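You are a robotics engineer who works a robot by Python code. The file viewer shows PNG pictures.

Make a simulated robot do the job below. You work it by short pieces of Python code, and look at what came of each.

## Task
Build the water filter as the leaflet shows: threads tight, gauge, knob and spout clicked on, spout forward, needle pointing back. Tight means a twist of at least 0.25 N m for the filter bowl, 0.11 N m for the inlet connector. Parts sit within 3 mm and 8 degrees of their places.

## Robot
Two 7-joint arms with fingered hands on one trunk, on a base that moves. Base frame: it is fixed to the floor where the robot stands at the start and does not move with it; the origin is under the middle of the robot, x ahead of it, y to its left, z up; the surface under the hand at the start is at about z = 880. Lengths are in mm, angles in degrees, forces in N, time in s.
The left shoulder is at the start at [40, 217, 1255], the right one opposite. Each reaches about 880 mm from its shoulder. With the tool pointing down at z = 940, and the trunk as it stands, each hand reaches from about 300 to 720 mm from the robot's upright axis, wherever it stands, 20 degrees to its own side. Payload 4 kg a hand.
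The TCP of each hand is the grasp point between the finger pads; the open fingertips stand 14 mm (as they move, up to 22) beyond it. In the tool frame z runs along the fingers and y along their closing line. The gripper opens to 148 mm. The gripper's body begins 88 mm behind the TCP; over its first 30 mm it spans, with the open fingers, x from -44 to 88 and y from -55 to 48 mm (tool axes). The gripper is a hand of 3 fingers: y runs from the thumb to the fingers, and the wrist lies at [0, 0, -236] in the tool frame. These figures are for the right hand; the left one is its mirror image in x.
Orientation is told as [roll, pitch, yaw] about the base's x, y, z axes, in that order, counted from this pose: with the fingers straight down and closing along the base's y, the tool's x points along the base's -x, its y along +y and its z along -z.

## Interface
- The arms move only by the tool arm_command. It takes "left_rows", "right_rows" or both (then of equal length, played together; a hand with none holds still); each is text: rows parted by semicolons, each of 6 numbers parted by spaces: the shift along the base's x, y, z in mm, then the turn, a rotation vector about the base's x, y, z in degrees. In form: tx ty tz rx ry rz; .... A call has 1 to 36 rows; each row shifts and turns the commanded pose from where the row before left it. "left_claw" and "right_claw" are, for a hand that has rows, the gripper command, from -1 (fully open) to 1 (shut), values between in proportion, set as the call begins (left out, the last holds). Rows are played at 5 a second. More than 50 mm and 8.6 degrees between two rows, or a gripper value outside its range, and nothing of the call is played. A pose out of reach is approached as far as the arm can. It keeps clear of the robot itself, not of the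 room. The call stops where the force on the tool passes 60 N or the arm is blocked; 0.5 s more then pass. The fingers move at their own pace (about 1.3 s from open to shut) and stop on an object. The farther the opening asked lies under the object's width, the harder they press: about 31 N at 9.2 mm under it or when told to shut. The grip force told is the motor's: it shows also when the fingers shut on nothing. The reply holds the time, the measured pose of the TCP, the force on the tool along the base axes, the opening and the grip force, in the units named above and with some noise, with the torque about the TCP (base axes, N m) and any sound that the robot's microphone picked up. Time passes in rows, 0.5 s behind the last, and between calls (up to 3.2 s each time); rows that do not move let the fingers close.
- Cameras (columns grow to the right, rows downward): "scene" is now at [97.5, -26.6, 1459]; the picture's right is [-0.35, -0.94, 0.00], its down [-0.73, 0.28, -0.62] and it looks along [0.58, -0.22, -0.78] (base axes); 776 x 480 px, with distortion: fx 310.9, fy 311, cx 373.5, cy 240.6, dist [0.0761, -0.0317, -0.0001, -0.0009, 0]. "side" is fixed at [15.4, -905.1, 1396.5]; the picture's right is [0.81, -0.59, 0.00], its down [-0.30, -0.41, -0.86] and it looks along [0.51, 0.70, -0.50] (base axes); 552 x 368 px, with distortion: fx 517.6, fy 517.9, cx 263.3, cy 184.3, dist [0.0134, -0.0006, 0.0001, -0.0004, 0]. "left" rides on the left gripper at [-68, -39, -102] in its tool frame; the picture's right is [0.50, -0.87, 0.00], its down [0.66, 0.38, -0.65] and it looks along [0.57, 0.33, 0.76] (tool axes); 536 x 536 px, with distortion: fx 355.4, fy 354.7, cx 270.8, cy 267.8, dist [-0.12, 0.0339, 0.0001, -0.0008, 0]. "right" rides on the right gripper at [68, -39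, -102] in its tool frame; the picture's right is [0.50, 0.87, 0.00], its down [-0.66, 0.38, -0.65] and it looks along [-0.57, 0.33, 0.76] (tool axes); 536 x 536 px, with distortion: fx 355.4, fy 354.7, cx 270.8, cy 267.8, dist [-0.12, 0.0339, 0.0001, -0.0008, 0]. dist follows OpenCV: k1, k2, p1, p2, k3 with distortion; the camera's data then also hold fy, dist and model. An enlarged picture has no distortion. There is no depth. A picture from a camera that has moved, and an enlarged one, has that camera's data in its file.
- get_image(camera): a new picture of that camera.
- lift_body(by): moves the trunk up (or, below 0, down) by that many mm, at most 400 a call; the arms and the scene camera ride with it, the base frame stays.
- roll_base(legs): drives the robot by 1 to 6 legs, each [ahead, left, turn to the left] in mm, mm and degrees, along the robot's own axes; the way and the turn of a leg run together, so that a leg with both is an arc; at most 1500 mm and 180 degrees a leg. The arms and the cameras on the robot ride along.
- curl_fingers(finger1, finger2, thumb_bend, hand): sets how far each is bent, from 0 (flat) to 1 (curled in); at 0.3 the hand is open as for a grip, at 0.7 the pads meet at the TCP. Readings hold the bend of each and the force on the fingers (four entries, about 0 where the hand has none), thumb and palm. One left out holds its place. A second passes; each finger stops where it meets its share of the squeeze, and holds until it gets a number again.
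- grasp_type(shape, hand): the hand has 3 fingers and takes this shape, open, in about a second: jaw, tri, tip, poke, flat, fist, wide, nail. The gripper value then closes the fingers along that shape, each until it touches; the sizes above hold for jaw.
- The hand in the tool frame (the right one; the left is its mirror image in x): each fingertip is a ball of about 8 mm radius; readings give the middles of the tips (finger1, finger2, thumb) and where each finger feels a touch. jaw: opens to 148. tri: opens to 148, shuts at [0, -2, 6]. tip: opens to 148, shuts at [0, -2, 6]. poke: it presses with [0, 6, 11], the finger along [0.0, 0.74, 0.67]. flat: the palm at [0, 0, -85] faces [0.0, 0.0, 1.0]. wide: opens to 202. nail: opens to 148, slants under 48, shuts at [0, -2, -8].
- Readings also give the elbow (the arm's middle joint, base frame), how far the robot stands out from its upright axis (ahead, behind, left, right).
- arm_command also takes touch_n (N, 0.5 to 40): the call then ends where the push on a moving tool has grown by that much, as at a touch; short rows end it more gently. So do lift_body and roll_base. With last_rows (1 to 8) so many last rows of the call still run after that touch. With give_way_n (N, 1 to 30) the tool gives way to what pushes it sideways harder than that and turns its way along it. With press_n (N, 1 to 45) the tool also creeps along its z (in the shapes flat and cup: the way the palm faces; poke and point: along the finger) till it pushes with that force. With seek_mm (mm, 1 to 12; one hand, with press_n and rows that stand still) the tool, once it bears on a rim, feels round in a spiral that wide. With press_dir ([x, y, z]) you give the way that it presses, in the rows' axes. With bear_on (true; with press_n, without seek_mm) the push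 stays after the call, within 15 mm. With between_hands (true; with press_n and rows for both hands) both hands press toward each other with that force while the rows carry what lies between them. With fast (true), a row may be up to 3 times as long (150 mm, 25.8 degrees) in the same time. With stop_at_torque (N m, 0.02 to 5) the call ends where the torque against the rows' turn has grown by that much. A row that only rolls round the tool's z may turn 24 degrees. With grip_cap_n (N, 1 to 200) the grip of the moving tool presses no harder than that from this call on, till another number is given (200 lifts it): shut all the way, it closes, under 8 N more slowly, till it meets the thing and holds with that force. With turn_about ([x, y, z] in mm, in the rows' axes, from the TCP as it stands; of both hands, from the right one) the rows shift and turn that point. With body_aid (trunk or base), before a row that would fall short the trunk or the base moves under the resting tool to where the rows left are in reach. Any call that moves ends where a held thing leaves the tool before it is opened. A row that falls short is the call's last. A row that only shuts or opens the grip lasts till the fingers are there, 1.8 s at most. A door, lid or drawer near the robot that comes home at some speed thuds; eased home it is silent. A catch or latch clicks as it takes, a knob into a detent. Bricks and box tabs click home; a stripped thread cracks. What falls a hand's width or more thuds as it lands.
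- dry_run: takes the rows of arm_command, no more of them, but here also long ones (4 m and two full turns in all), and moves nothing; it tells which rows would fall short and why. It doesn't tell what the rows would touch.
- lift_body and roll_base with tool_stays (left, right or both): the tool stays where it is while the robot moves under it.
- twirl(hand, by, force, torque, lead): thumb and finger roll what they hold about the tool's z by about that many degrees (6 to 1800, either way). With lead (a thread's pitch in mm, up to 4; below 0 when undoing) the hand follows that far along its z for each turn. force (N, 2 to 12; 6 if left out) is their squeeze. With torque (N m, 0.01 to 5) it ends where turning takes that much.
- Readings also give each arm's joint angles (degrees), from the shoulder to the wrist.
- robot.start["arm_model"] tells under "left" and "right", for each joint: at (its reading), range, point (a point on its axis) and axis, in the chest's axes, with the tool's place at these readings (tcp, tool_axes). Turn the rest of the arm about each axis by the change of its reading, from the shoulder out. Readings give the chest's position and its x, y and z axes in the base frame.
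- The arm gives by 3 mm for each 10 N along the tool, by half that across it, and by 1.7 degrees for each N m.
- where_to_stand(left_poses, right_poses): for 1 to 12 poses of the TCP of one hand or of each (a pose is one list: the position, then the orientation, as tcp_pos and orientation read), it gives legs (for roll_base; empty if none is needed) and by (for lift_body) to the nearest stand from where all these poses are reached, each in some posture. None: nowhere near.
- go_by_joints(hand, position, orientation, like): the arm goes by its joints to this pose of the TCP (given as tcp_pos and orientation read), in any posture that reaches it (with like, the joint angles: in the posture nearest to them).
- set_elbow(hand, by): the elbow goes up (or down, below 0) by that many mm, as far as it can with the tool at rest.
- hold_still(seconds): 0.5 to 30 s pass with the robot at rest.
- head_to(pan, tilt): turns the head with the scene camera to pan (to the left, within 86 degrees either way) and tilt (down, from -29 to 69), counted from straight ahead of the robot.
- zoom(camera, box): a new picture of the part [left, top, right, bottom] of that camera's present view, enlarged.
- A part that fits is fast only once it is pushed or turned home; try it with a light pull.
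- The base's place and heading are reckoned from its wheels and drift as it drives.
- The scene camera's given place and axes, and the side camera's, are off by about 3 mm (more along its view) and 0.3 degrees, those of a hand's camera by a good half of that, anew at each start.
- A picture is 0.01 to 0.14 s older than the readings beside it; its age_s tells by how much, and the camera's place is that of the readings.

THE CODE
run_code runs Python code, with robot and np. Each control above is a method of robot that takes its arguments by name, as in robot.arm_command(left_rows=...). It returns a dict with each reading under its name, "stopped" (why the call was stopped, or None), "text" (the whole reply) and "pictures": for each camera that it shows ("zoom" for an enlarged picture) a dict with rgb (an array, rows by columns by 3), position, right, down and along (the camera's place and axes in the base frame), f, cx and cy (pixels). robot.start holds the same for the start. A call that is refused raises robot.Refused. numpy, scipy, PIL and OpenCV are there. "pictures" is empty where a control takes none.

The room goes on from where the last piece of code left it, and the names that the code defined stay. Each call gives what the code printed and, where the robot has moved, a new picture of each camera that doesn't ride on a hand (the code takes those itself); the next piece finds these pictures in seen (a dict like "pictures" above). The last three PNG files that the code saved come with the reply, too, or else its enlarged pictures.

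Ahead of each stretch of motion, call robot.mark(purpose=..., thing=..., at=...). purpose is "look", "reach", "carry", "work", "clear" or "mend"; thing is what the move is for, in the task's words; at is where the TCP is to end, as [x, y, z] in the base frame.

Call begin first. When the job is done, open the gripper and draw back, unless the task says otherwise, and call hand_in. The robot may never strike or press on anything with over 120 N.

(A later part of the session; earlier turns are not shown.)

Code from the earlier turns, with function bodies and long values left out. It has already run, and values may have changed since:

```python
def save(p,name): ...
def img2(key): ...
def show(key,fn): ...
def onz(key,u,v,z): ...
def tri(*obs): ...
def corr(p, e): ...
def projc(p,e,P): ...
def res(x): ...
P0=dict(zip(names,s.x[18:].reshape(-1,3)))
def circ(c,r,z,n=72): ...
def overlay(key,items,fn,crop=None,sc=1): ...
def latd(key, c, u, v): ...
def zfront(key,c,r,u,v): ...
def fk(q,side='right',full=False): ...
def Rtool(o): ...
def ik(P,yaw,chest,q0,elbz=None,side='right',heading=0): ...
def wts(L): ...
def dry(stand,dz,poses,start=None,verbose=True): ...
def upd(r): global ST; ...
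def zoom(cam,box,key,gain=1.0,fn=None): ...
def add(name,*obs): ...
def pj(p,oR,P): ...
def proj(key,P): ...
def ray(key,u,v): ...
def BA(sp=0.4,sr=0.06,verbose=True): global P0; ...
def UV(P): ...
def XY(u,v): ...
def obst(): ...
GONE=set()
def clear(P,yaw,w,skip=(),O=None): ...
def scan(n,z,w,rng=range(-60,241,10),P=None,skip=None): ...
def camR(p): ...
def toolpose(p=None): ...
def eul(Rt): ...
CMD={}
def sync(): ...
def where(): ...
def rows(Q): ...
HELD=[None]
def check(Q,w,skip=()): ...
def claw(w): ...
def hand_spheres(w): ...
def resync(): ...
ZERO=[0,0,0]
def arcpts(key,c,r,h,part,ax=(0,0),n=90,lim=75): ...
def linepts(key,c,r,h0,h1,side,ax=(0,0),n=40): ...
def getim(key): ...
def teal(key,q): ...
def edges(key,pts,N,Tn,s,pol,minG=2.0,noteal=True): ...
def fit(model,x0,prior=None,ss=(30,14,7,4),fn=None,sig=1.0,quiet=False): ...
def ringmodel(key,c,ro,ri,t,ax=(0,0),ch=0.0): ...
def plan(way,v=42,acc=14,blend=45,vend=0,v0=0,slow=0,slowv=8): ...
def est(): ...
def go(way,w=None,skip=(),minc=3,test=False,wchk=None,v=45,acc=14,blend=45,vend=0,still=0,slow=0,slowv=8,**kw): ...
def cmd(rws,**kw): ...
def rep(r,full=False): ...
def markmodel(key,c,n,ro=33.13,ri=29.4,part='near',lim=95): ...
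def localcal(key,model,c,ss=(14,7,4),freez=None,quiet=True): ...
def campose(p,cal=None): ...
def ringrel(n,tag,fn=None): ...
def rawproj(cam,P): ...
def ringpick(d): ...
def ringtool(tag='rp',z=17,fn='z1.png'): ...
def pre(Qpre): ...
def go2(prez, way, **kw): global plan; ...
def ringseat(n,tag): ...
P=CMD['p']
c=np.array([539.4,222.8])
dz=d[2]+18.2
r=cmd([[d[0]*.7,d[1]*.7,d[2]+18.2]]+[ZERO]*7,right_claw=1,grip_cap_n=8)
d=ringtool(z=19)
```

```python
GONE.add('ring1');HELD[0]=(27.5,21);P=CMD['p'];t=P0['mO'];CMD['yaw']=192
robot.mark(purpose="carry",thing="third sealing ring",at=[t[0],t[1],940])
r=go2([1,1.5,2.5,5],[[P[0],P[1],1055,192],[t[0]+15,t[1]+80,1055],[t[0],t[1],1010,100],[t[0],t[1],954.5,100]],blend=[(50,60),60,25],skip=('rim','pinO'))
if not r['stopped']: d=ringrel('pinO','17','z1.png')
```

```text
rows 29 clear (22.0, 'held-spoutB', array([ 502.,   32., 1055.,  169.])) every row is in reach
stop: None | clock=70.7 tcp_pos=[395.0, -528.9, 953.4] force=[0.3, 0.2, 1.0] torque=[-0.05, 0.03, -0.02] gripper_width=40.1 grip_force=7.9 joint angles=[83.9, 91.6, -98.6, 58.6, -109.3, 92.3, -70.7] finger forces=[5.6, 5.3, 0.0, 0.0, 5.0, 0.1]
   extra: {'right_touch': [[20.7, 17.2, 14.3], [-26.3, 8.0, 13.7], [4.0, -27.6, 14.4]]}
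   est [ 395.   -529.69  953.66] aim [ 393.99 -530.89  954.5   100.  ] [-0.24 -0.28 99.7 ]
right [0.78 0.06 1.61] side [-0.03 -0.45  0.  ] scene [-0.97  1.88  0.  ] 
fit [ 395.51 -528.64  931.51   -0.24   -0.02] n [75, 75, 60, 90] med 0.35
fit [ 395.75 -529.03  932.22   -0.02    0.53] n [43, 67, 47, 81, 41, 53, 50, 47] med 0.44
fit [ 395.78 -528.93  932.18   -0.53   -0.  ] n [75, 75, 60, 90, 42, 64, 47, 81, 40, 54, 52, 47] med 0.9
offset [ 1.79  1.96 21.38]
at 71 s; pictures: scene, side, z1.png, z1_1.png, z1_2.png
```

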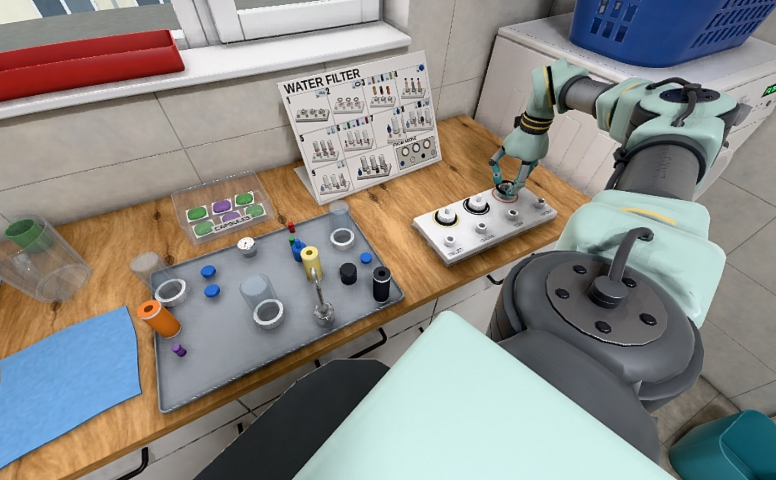

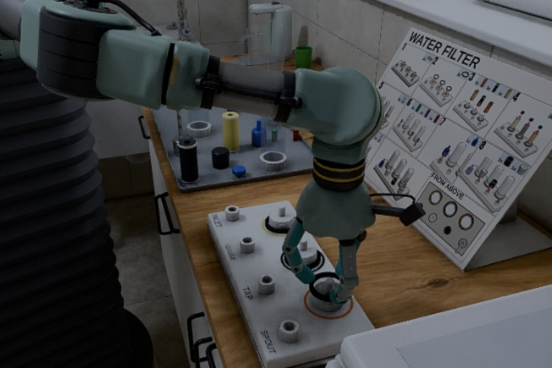

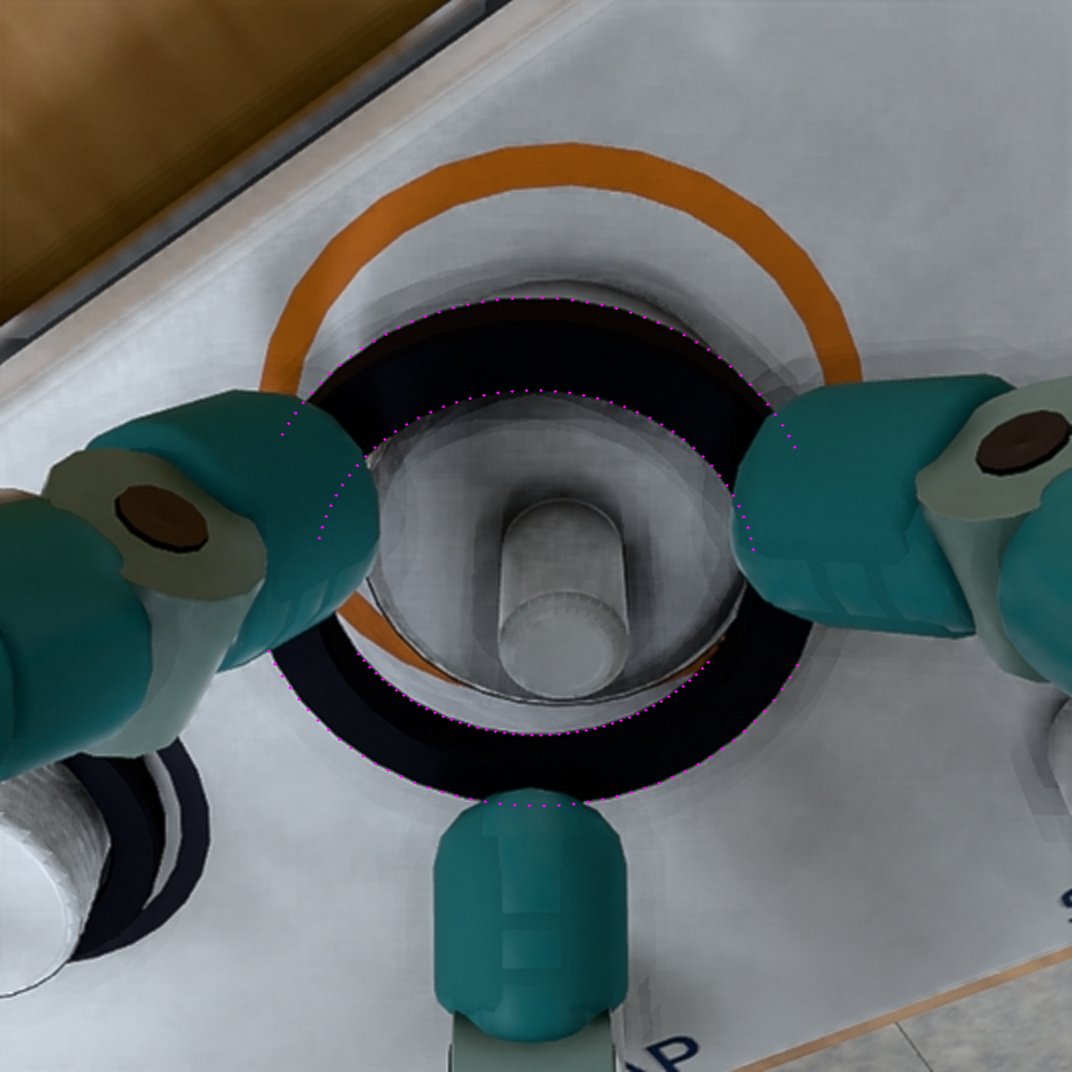

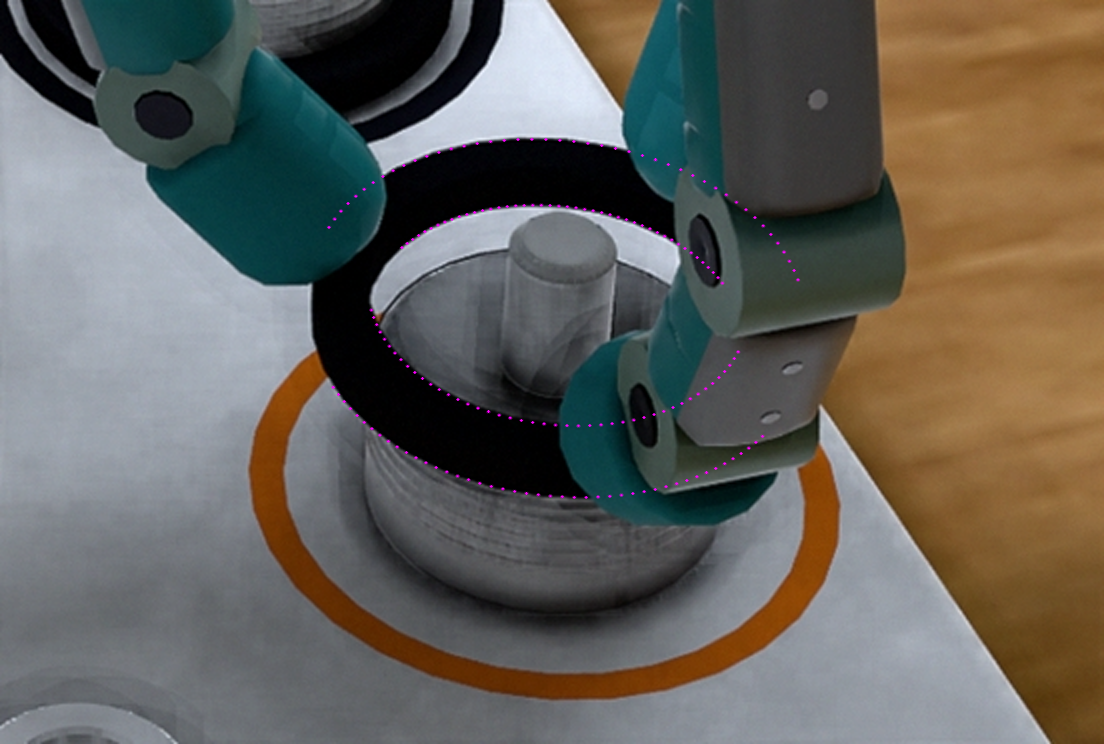

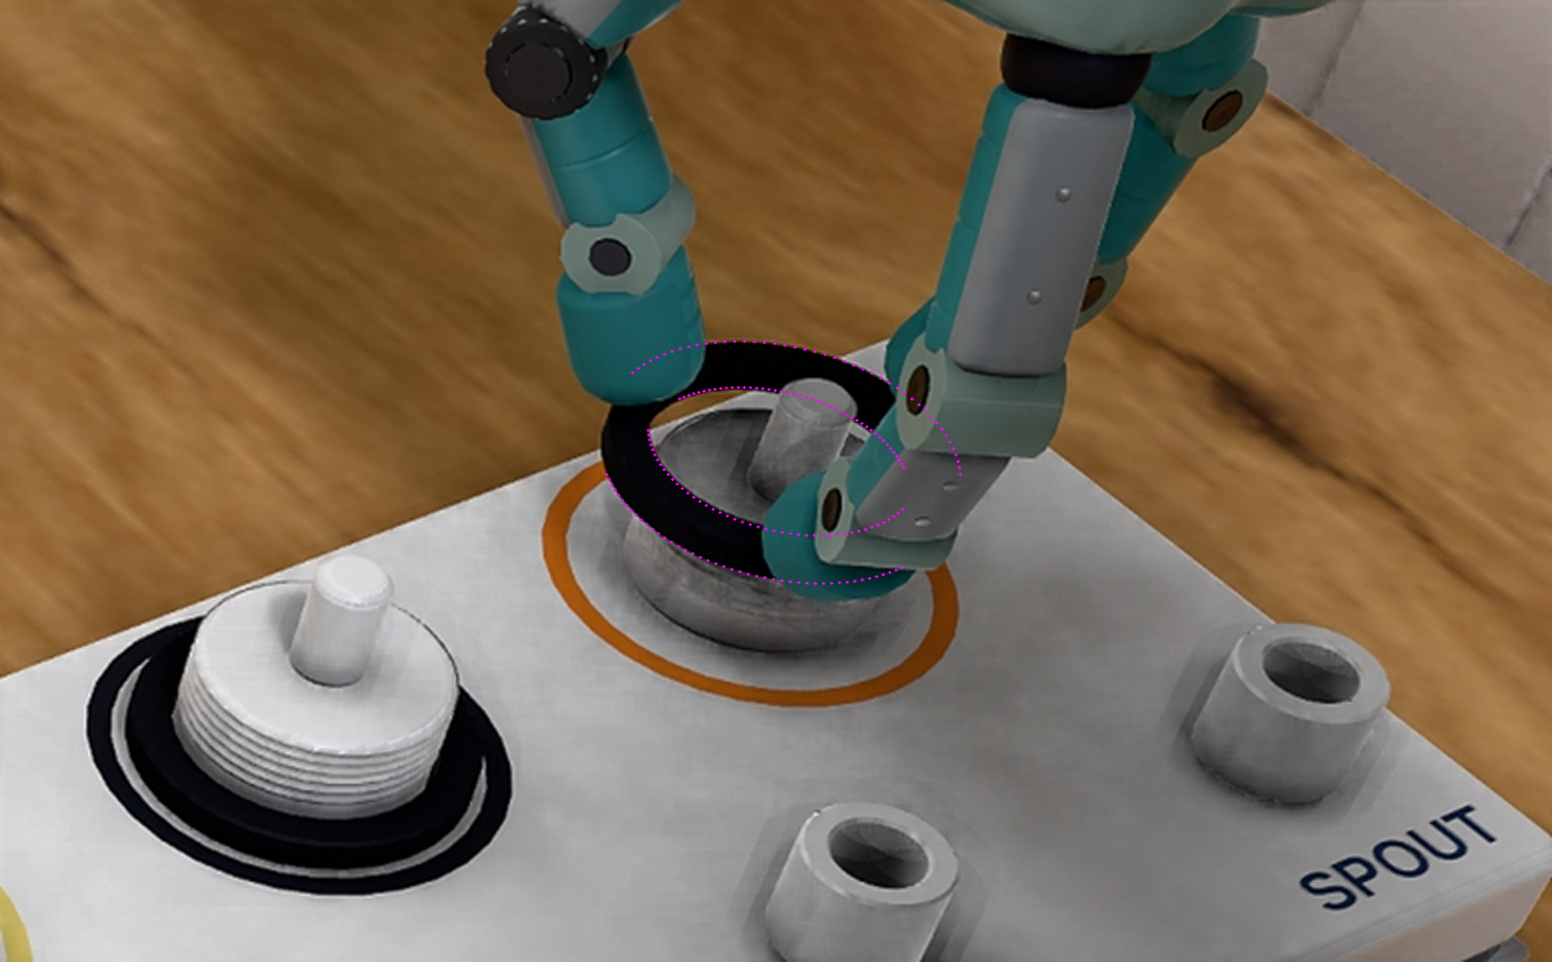

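```python
r=cmd([[-.8,-.9,0],[-.7,-.8,-.3],[0,0,-1.5],[0,0,-2],[0,0,-2.3],[0,0,-2.2],[0,0,-1.7]],touch_n=4)
d=ringrel('pinO','18');show('r18','z1.png');show('d18','z2.png')
```

```text
stop: None | clock=72.5 tcp_pos=[393.5, -529.8, 944.7] force=[-1.2, -1.2, 2.0] torque=[-0.03, 0.0, 0.02] gripper_width=40.1 grip_force=8.2 joint angles=[82.6, 91.4, -99.5, 58.1, -107.1, 90.0, -70.2] finger forces=[6.4, 5.3, 0.1, 0.0, 4.8, 0.1]
   extra: {'right_touch': [[21.1, 16.8, 13.9], [-26.3, 8.0, 14.1], [4.4, -27.8, 14.3]]}
   at [ 393.22 -529.81  944.86] [-0.29 -0.18 99.69]
right [-0.59  0.37  2.25] side [-0.07 -0.51  0.  ] scene [-0.89  1.88  0.  ] 
fit [ 393.99 -530.48  926.07    0.67    3.19] n [3, 73, 59, 90] med 0.63
fit [ 393.07 -529.32  925.11   -1.72    3.17] n [29, 10, 50, 24, 24, 53, 51, 0] med 1.16
fit [ 393.74 -530.03  925.17    0.9     4.57] n [2, 74, 50, 90, 20, 10, 37, 22, 24, 25, 46, 0] med 1.09
offset [-0.25  0.86 14.37]
at 72 s; pictures: scene, side, z1.png, z2.png
```

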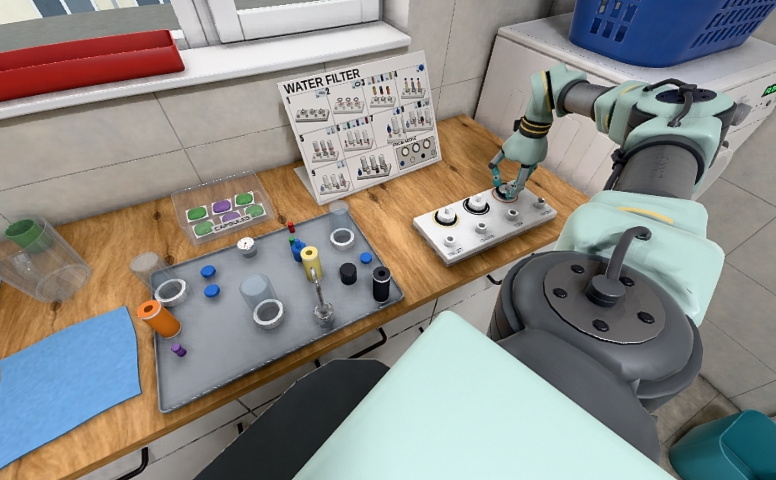

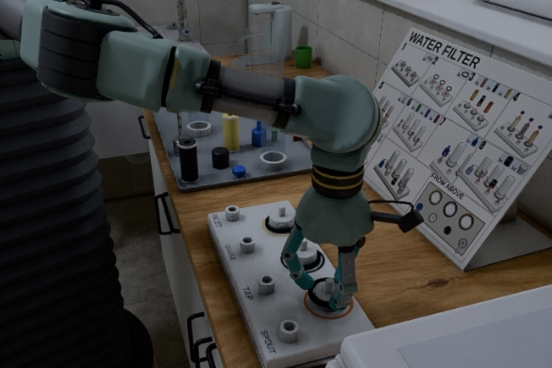

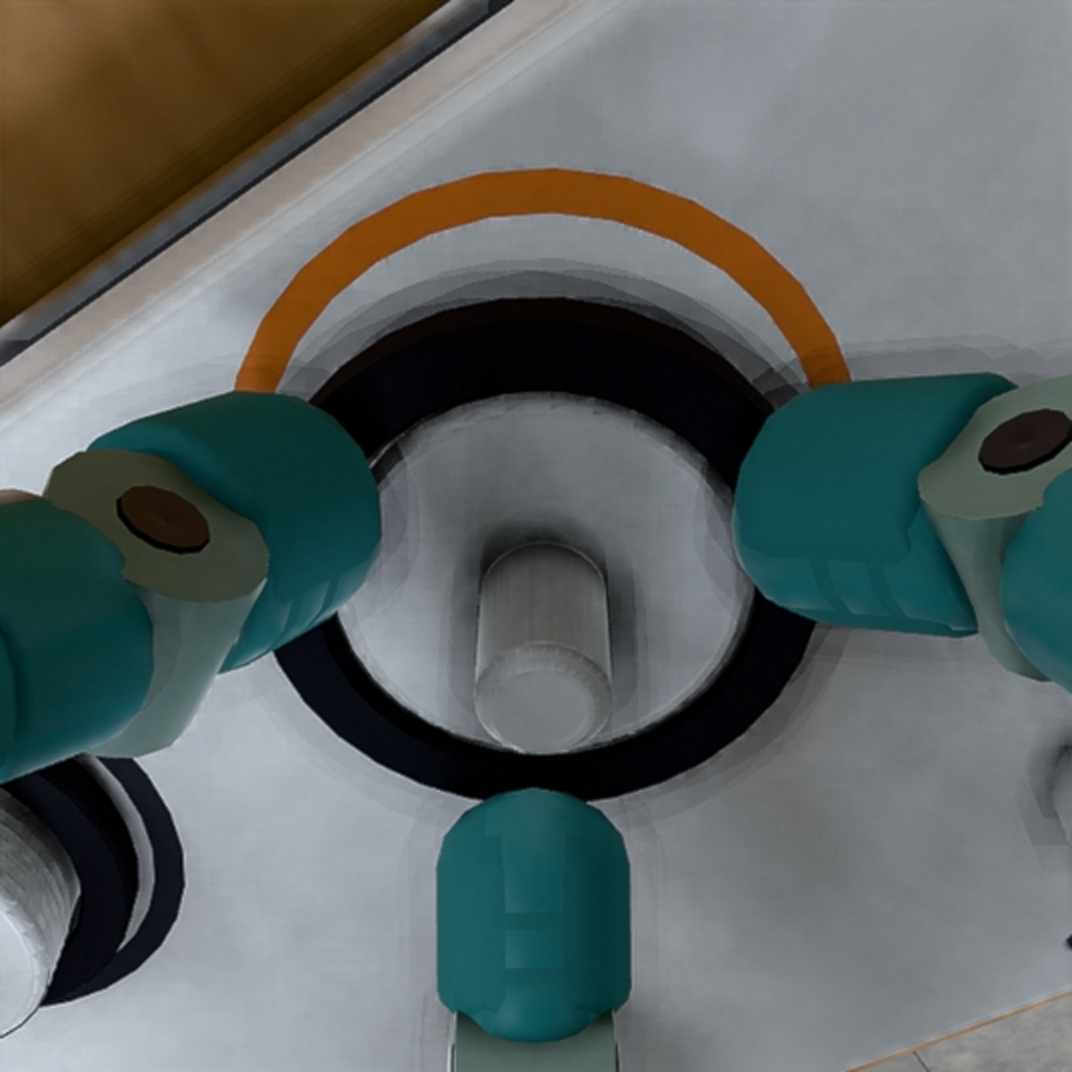

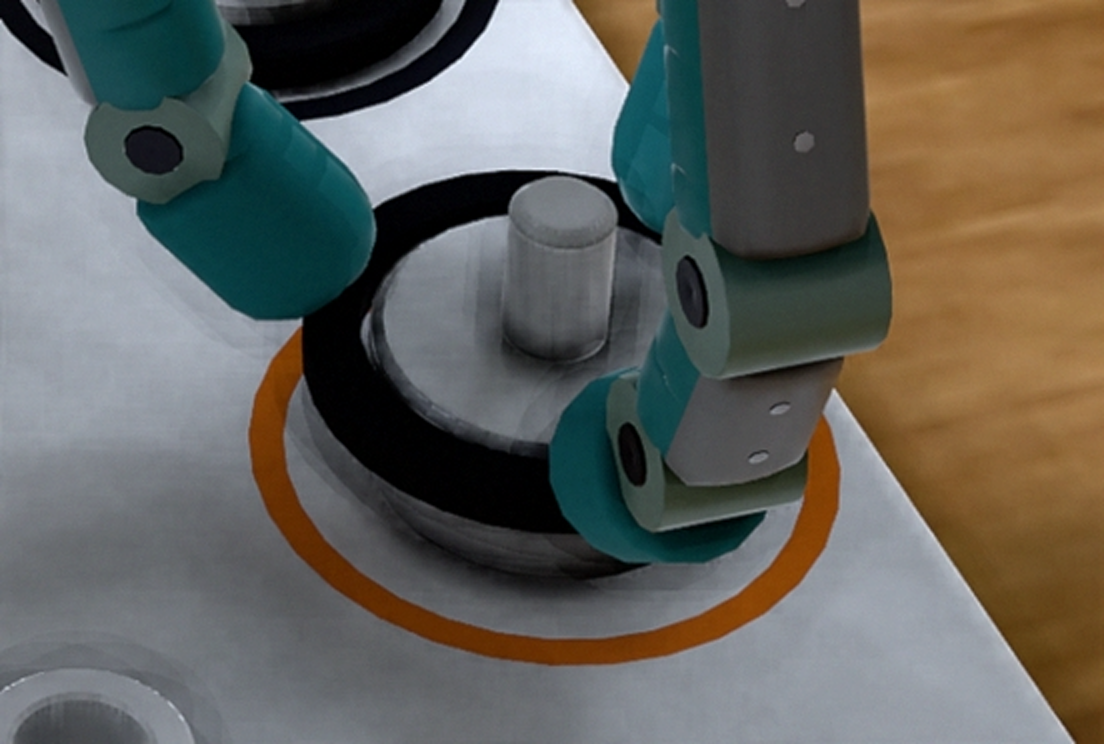

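```python
robot.mark(purpose="clear",thing="third sealing ring",at=list(CMD['p']))
r=cmd([[0.3,-0.3,-1.5],ZERO,ZERO],right_claw=claw(62));HELD[0]=None
ringseat('pinO','19')
for n in ['cY','cK','cO']: scan(n,952,54,range(-20,200,10))
def cartmodel(key,c,ax=(0,0),r=17.5,H=85,rh=6.7,parts='tsh'):
    M=[]
    if 'h' in parts: M.append((key,arcpts(key,c,rh,H,'all',ax,n=30),1))
    if 't' in parts: M.append((key,arcpts(key,c,r-0.3,H-0.3,'far',ax,n=50),None))
    if 's' in parts: M+=[(key,linepts(key,c,r-0.35,8,H-8,s,ax),None) for s in (1,-1)]
    if 'b' in parts: M.append((key,arcpts(key,c,r-0.2,0.5,'near',ax,n=50,lim=65),None))
    return M
x=fit(lambda x:sum([cartmodel(k,x[:3],r=x[3],H=x[4],rh=x[5],parts='tshb') for k in ['s2A','d2A','r2A']],[]),[*P0['cO'][:2],882.5,17.5,85,6.7],ss=(8,5,3),fn='z2.png')
```

```text
stop: None | clock=73.4 tcp_pos=[395.6, -530.3, 942.3] force=[-0.3, -0.8, 0.3] torque=[0.02, 0.01, 0.02] gripper_width=61.1 grip_force=0.0 joint angles=[82.3, 90.9, -99.8, 57.3, -106.4, 89.6, -70.6] finger forces=[0.1, 0.0, 0.1, 0.0, 0.0, 0.0]
   extra: {'right_mean force': [-0.17, 0.28, 0.13]}
   at [ 394.46 -531.26  942.17] [-0.32 -0.22 99.66]
fit [ 393.72 -530.5   911.56    0.47   -0.2 ] n [90, 90, 62, 60] med 0.58
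seat [-0.27  0.39  0.76]
cY -20:8spB -10:-2spB 0:-9spB 10:-4spB 20:6spB 30:16spB 40:26spB 50:25con 60:20con 70:17con 80:16con 90:18con 100:8spB 110:-2spB 120:-9spB 130:-4spB 140:6spB 150:16spB 160:26spB 170:23con 180:18con 190:13con
cK -20:30knb -10:31knb 0:33knb 10:36knb 20:40knb 30:45rim 40:44rim 50:44rim 60:41knb 70:37knb 80:34knb 90:31knb 100:30knb 110:31knb 120:33knb 130:36knb 140:40knb 150:45rim 160:44rim 170:44rim 180:41knb 190:37knb
cO -20:13bo3 -10:23bo3 0:32pue 10:30pue 20:20bo3 30:10bo3 40:-0bo3 50:-9bo3 60:-14bo3 70:-14bo3 80:-7bo3 90:2bo3 100:12bo3 110:23bo3 120:32pue 130:30pue 140:20bo3 150:10bo3 160:0bo3 170:-8bo3 180:-14bo3 190:-13bo3
fit [662.5  242.26 884.68  17.44  82.71   6.68] n [60, 49, 40, 39, 50, 60, 50, 40, 40, 42, 60, 50, 40, 40, 50] med 0.74
at 73 s; pictures: scene, side, z2.png, z2_1.png, z2_2.png
```

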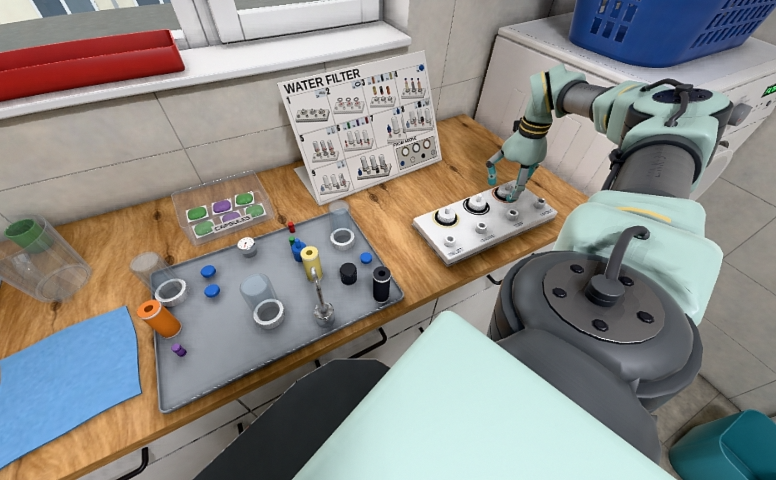

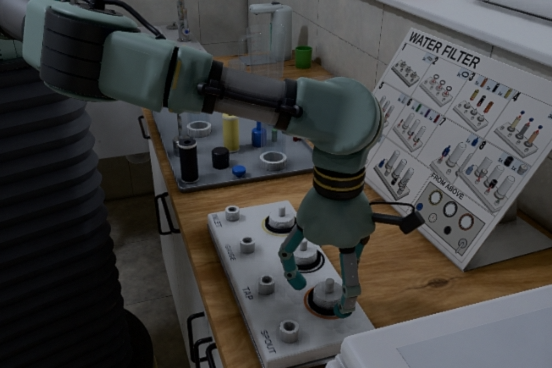

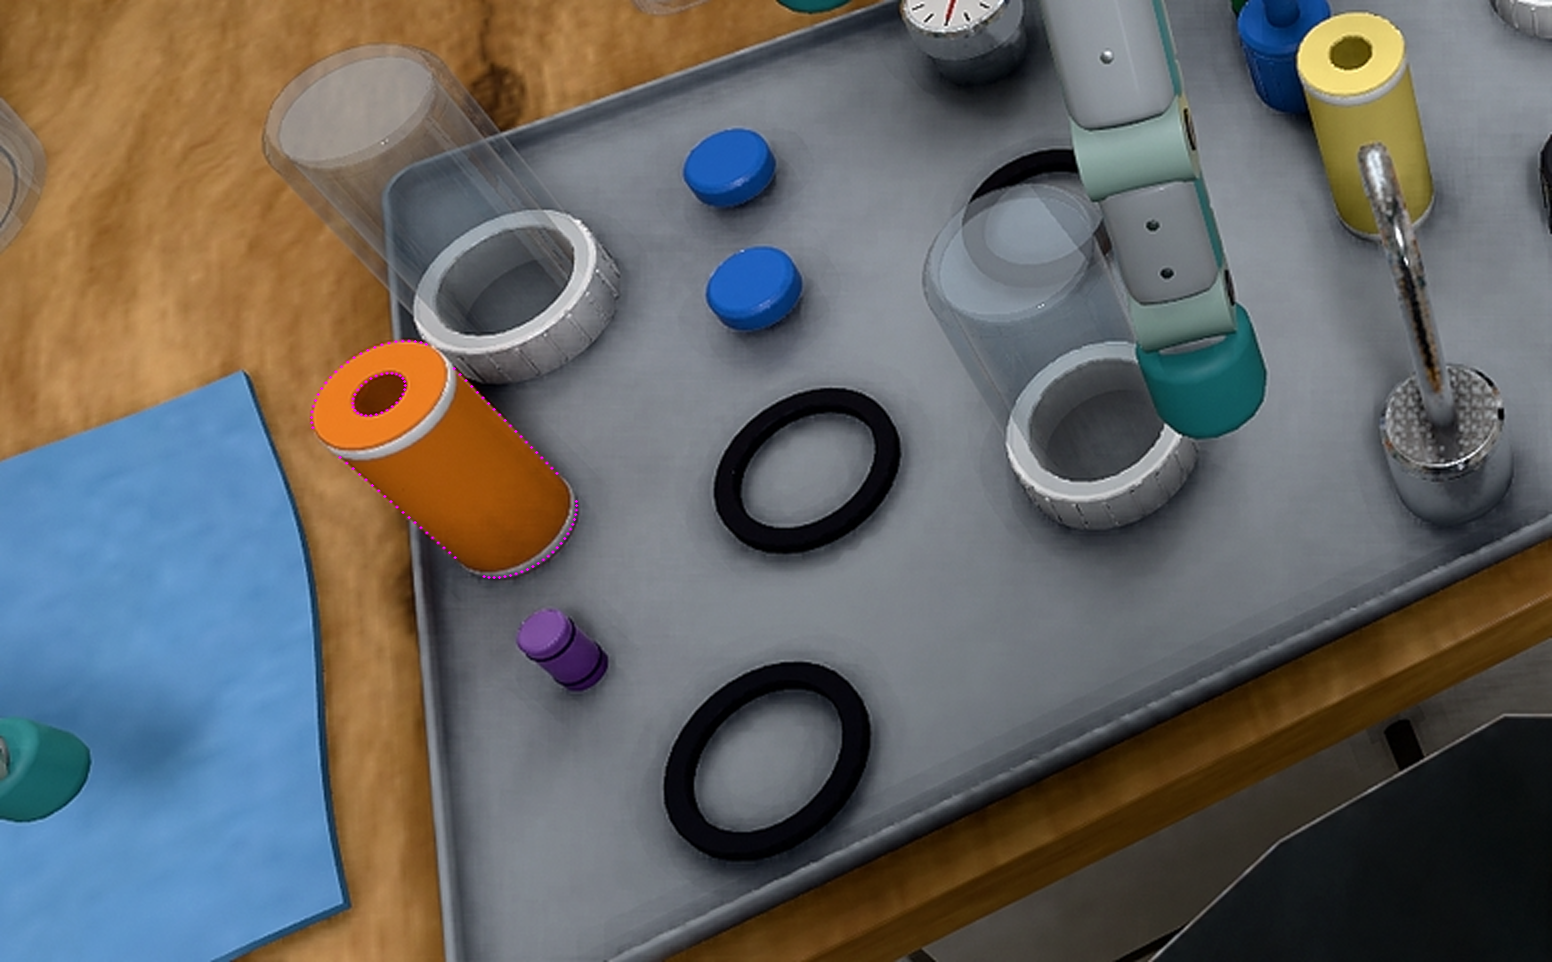

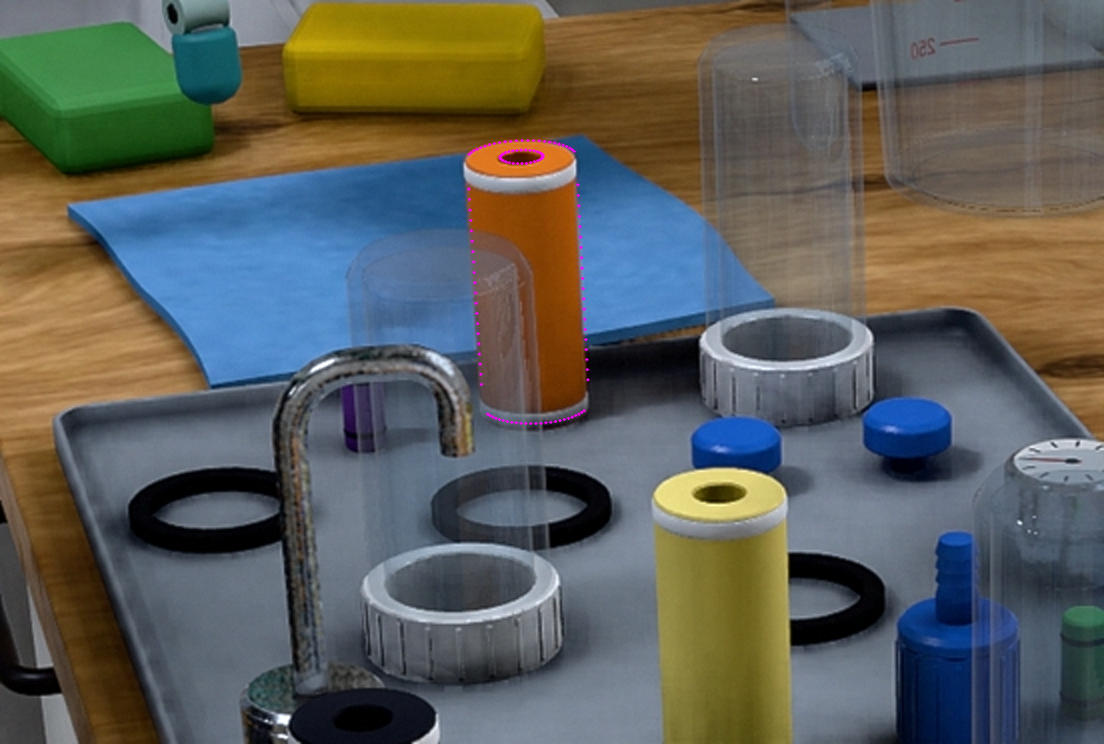

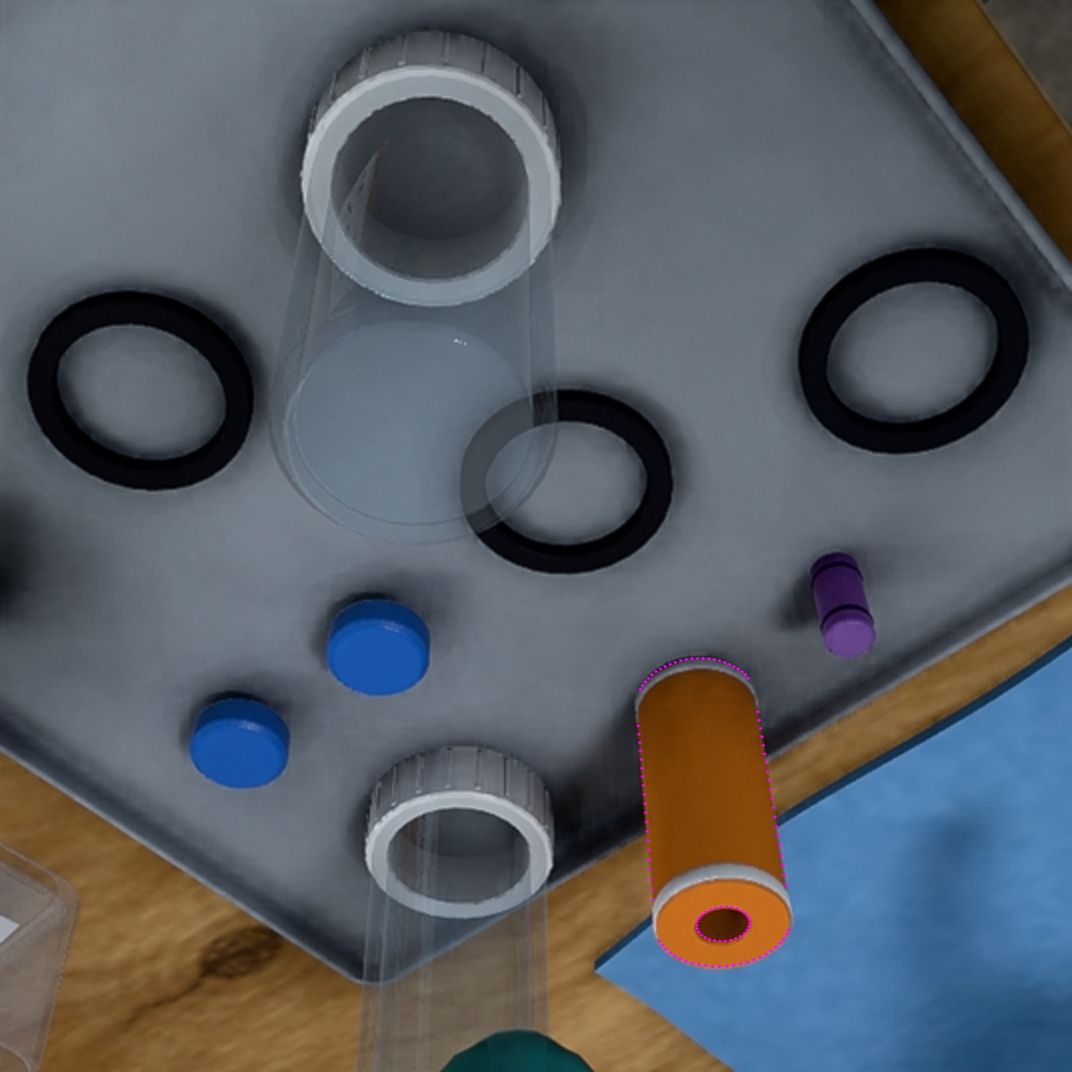

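```python
def cartmodel(key,c,ax=(0,0),parts='tsh',r=17.45,H=83,rh=6.68):
    M=[]
    if 'h' in parts: M.append((key,arcpts(key,c,rh,H,'all',ax,n=30),1))
    if 't' in parts: M.append((key,arcpts(key,c,r-0.3,H-0.3,'far',ax,n=50),None))
    if 's' in parts: M+=[(key,linepts(key,c,r-0.35,8,H-8,s,ax),None) for s in (1,-1)]
    if 'b' in parts: M.append((key,arcpts(key,c,r-0.2,0.5,'near',ax,n=50,lim=65),None))
    return M
def zoomat(cam,P,h,key,g=None):
    q=rawproj(cam,P);g=g or {'side':1.8,'scene':1.0,'right':1.1}[cam];a={'side':368/552,'scene':480/776,'right':1}[cam]
    return zoom(cam,[q[0]-h,q[1]-h*a,q[0]+h,q[1]+h*a],key,g)
def cartlook(n,fn='z1.png'):
    zoom("right",[110,130,430,450],'rc',1.2);P,Rt=toolpose();c=P0[n]
    x=fit(lambda x:cartmodel('rc',x[:3],parts='tsh'),[c[0],c[1],883.4],prior=[1e3,1e3,4],ss=(50,30,14,7,4),fn=fn)
    print('rel',x[:3]-P);return x[:3]-P
P=CMD['p'];CMD['yaw']=100;c=P0['cY']
robot.mark(purpose="reach",thing="yellow cartridge",at=[c[0],c[1],950])
r=go([[P[0],P[1],1040,100],[c[0],c[1],1050,45],[c[0],c[1],950,45]],blend=[(60,90),(70,45)],skip=('cY',),wchk=62)
d=cartlook('cY')
```

```text
rows 19 clear (12.3, 'pinO', array([ 394., -531.,  945.,  100.])) every row is in reach
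stop: None | clock=78.2 tcp_pos=[566.0, -23.8, 947.6] force=[-0.3, 0.0, -0.5] torque=[0.01, 0.02, -0.04] gripper_width=61.6 grip_force=0.1 joint angles=[76.6, 52.0, -83.7, 114.1, -134.5, 108.6, 72.7] finger forces=[0.0, 0.0, 0.1, 0.1, 0.0, 0.0]
   est [565.6  -24.16 949.13] aim [565.55 -23.96 950.    45.  ] [-0.32 -0.1  44.7 ]
fit [564.91 -22.68 885.93] n [60, 32, 40, 40] med 0.62
rel [ -0.33   2.03 -63.87]
at 78 s; pictures: scene, side, z1.png
```

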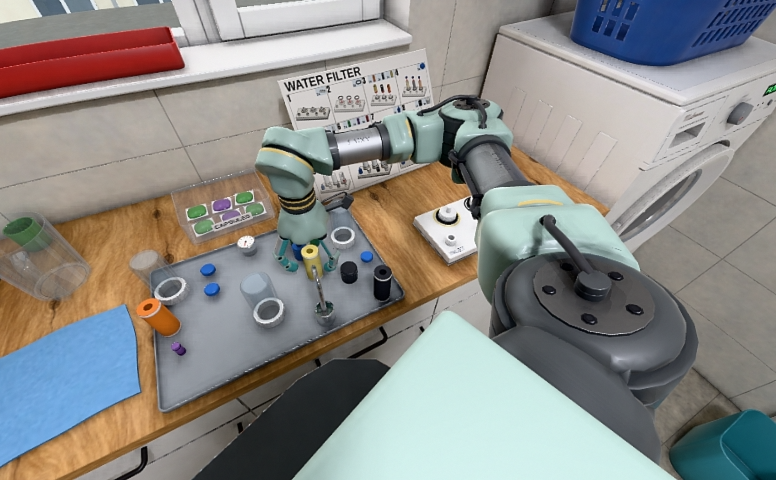

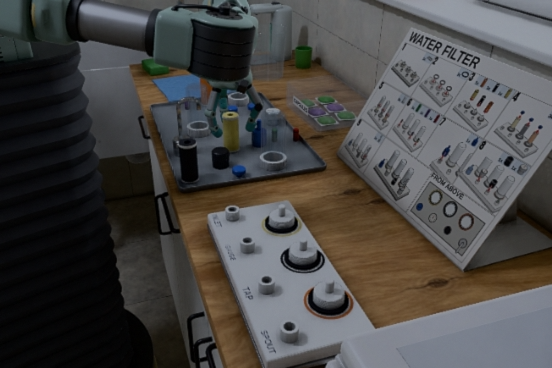

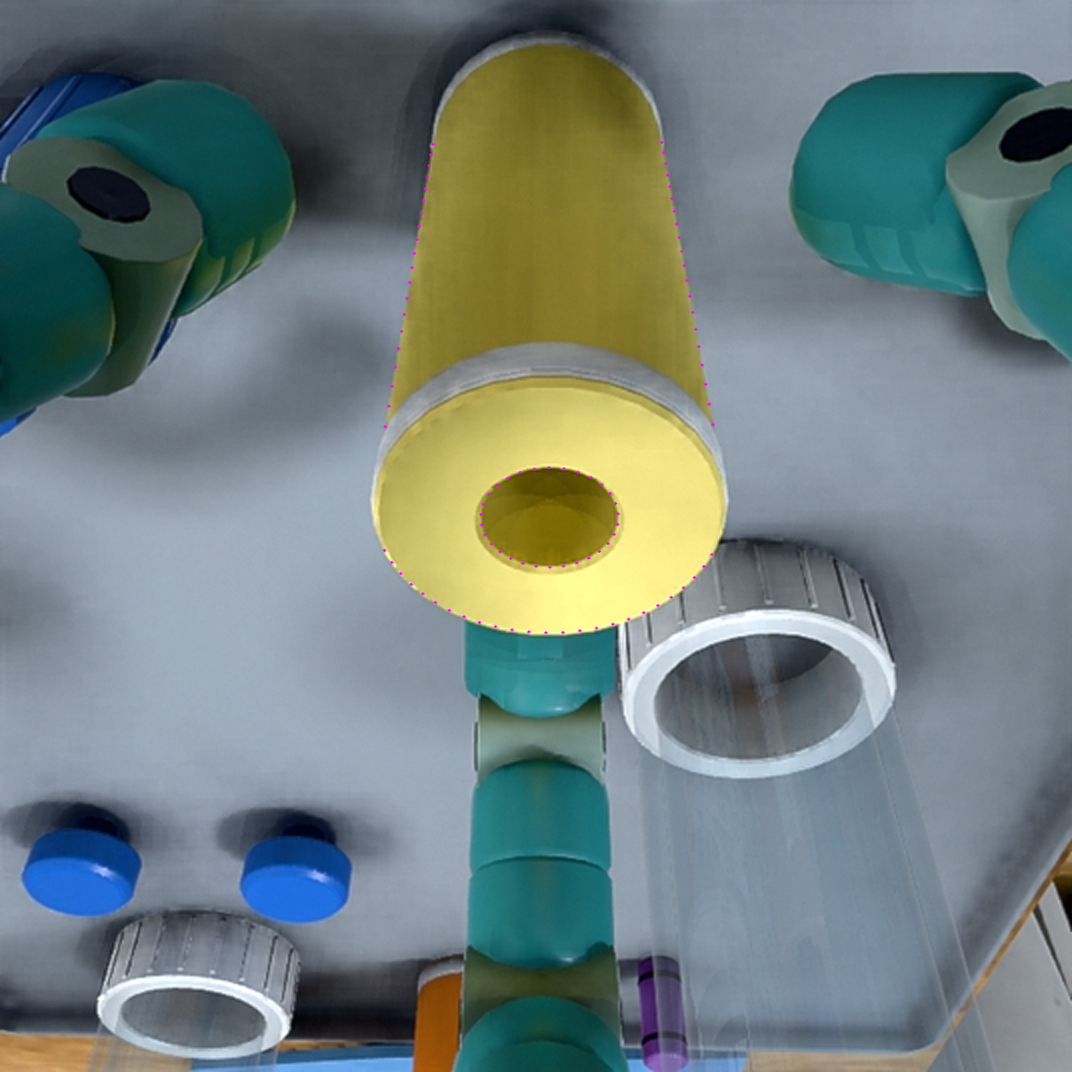

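```python
r=cmd([[d[0],d[1]*.85,0]]+[ZERO]*6,right_claw=1,grip_cap_n=16);print(r['right_fingertips'])
def carttilt(fn='z1.png'):
    zoom("right",[110,110,430,430],'rc',1.2);P,Rt=toolpose()
    x=fit(lambda x:cartmodel('rc',x[:3],x[3:5],parts='tshb'),[P[0],P[1],P[2]-64,0,0],prior=[1e3,1e3,10,10,10],ss=(50,30,14,7,4),fn=fn)
    print('rel',x[:3]-P,'tilt',x[3:],'hand',eul(Rt));return x
x=carttilt()
```

```text
stop: None | clock=80.2 tcp_pos=[564.9, -24.0, 948.0] force=[0.0, -0.2, -0.7] torque=[-0.01, 0.0, 0.01] gripper_width=29.3 grip_force=16.4 joint angles=[76.7, 52.0, -83.7, 114.3, -134.5, 108.8, 72.8] finger forces=[13.8, 13.6, 0.0, 0.0, 13.3, 0.0]
   extra: {'right_mean force': [0.03, -0.05, -0.05], 'right_touch': [[13.7, 8.5, 4.5], [-14.5, 9.4, 5.6], [0.5, -15.8, 5.6]]}
   at [564.6  -24.23 948.2 ] [-0.38 -0.12 44.65]
[[17.7, 9.8, 4.7], [-19.7, 11.2, 4.5], [0.2, -20.9, 4.8]]
fit [564.85 -21.18 884.78   1.11   0.05] n [60, 40, 21, 15, 46] med 0.65
rel [  0.55   3.29 -63.62] tilt [1.11 0.05] hand [-0.38 -0.12 44.65]
at 80 s; pictures: scene, side, z1.png
```

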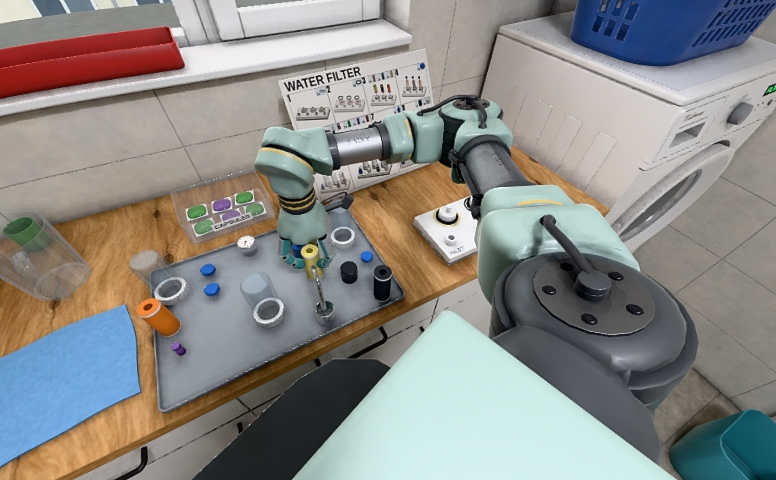

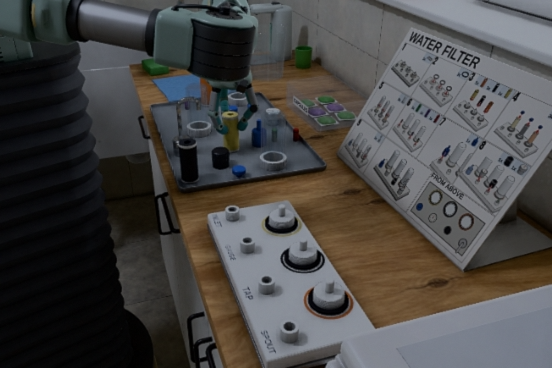

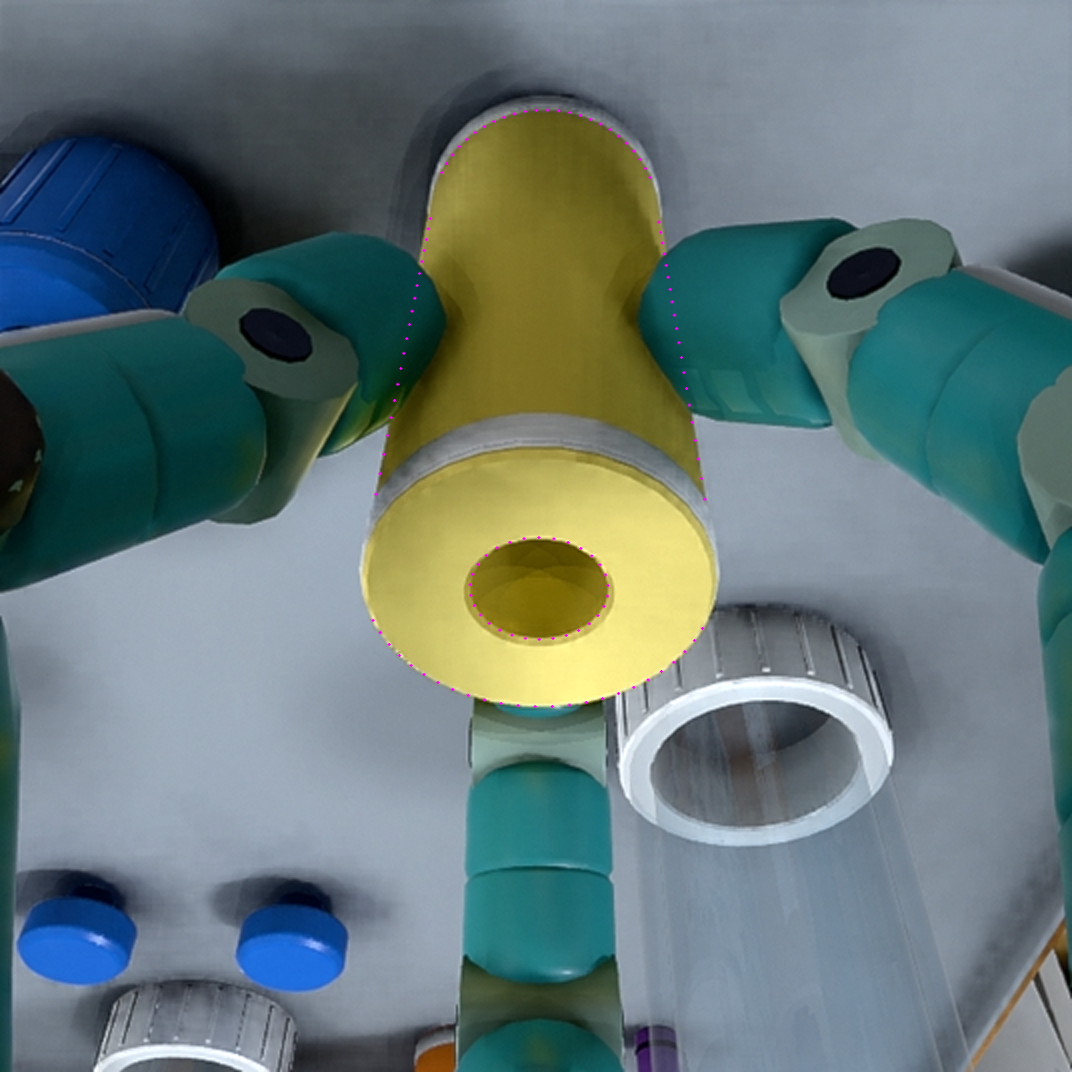

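```python
GONE.add('cY');HELD[0]=(17.6,66);P=CMD['p'];t=P0['mY'];CMD['yaw']=45
robot.mark(purpose="carry",thing="yellow cartridge",at=[t[0],t[1],996])
r=go([[P[0],P[1],1085,45],[t[0],t[1],1080,45],[t[0],t[1],1017,45]],slow=1,blend=[(45,50),(70,45)],skip=('rim','pinY'))
def cartrel(n,tag,fn='z1.png',dep=65):
    m=P0['m'+n[-1]];P=CMD['p'];keys=[]
    for cam,key,h in [('side','d'+tag,68),('scene','s'+tag,62)]:
        zoomat(cam,[m[0],m[1],(m[2]+P[2]+5)/2],h,key);print(cam,localcal(key,lambda k,c:markmodel(k,c,n,lim=85),m,ss=(14,7,4)),end=' ');keys.append(key)
    print()
    def md(x,ks): return sum([[(k,linepts(k,x[:3],17.1,7,45,s,x[3:5]),None) for s in (1,-1)]+[(k,arcpts(k,x[:3],17.4,h,'near',x[3:5],n=40,lim=70),pol) for h,pol in ((4.2,1 if n[-1]!='Y' else (0,0,1)),)]+[(k,arcpts(k,x[:3],6.68,83,'all',x[3:5],n=20),1)] for k in ks],[])
    x=fit(lambda x:md(x,keys),[P[0],P[1],P[2]-dep,0,0],prior=[30,30,10,10,10],ss=(22,14,7,4),fn=fn)
    print('offset',x[:3]-m,'tilt',x[3:]);return x[:3]-m,x[3:]
d,tl=cartrel('pinY','20')
```

```text
rows 16 clear (30.0, 'spoutB', array([565., -24., 949.,  45.])) every row is in reach
stop: None | clock=84.6 tcp_pos=[455.8, -349.5, 1019.3] force=[0.2, 0.8, 0.5] torque=[-0.01, 0.02, 0.01] gripper_width=29.2 grip_force=16.3 joint angles=[92.9, 93.2, -91.1, 100.0, -126.4, 111.8, 16.2] finger forces=[14.6, 14.9, 0.0, 0.0, 12.0, 0.0]
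   extra: {'right_touch': [[13.9, 9.1, 4.8], [-14.7, 10.7, 4.7], [-0.3, -16.8, 4.6]]}
   est [ 454.51 -350.32 1018.47] aim [ 453.24 -350.92 1017.     45.  ] [-0.18 -0.11 44.63]
side [ 0.08 -0.18  0.  ] scene [-0.41  1.14  0.  ] 
fit [ 454.58 -349.46  955.88   -0.93    0.05] n [22, 24, 40, 32, 39, 23, 40, 40] med 0.5
offset [ 1.34  1.46 45.08] tilt [-0.93  0.05]
at 85 s; pictures: scene, side, z1.png, z1_1.png
```

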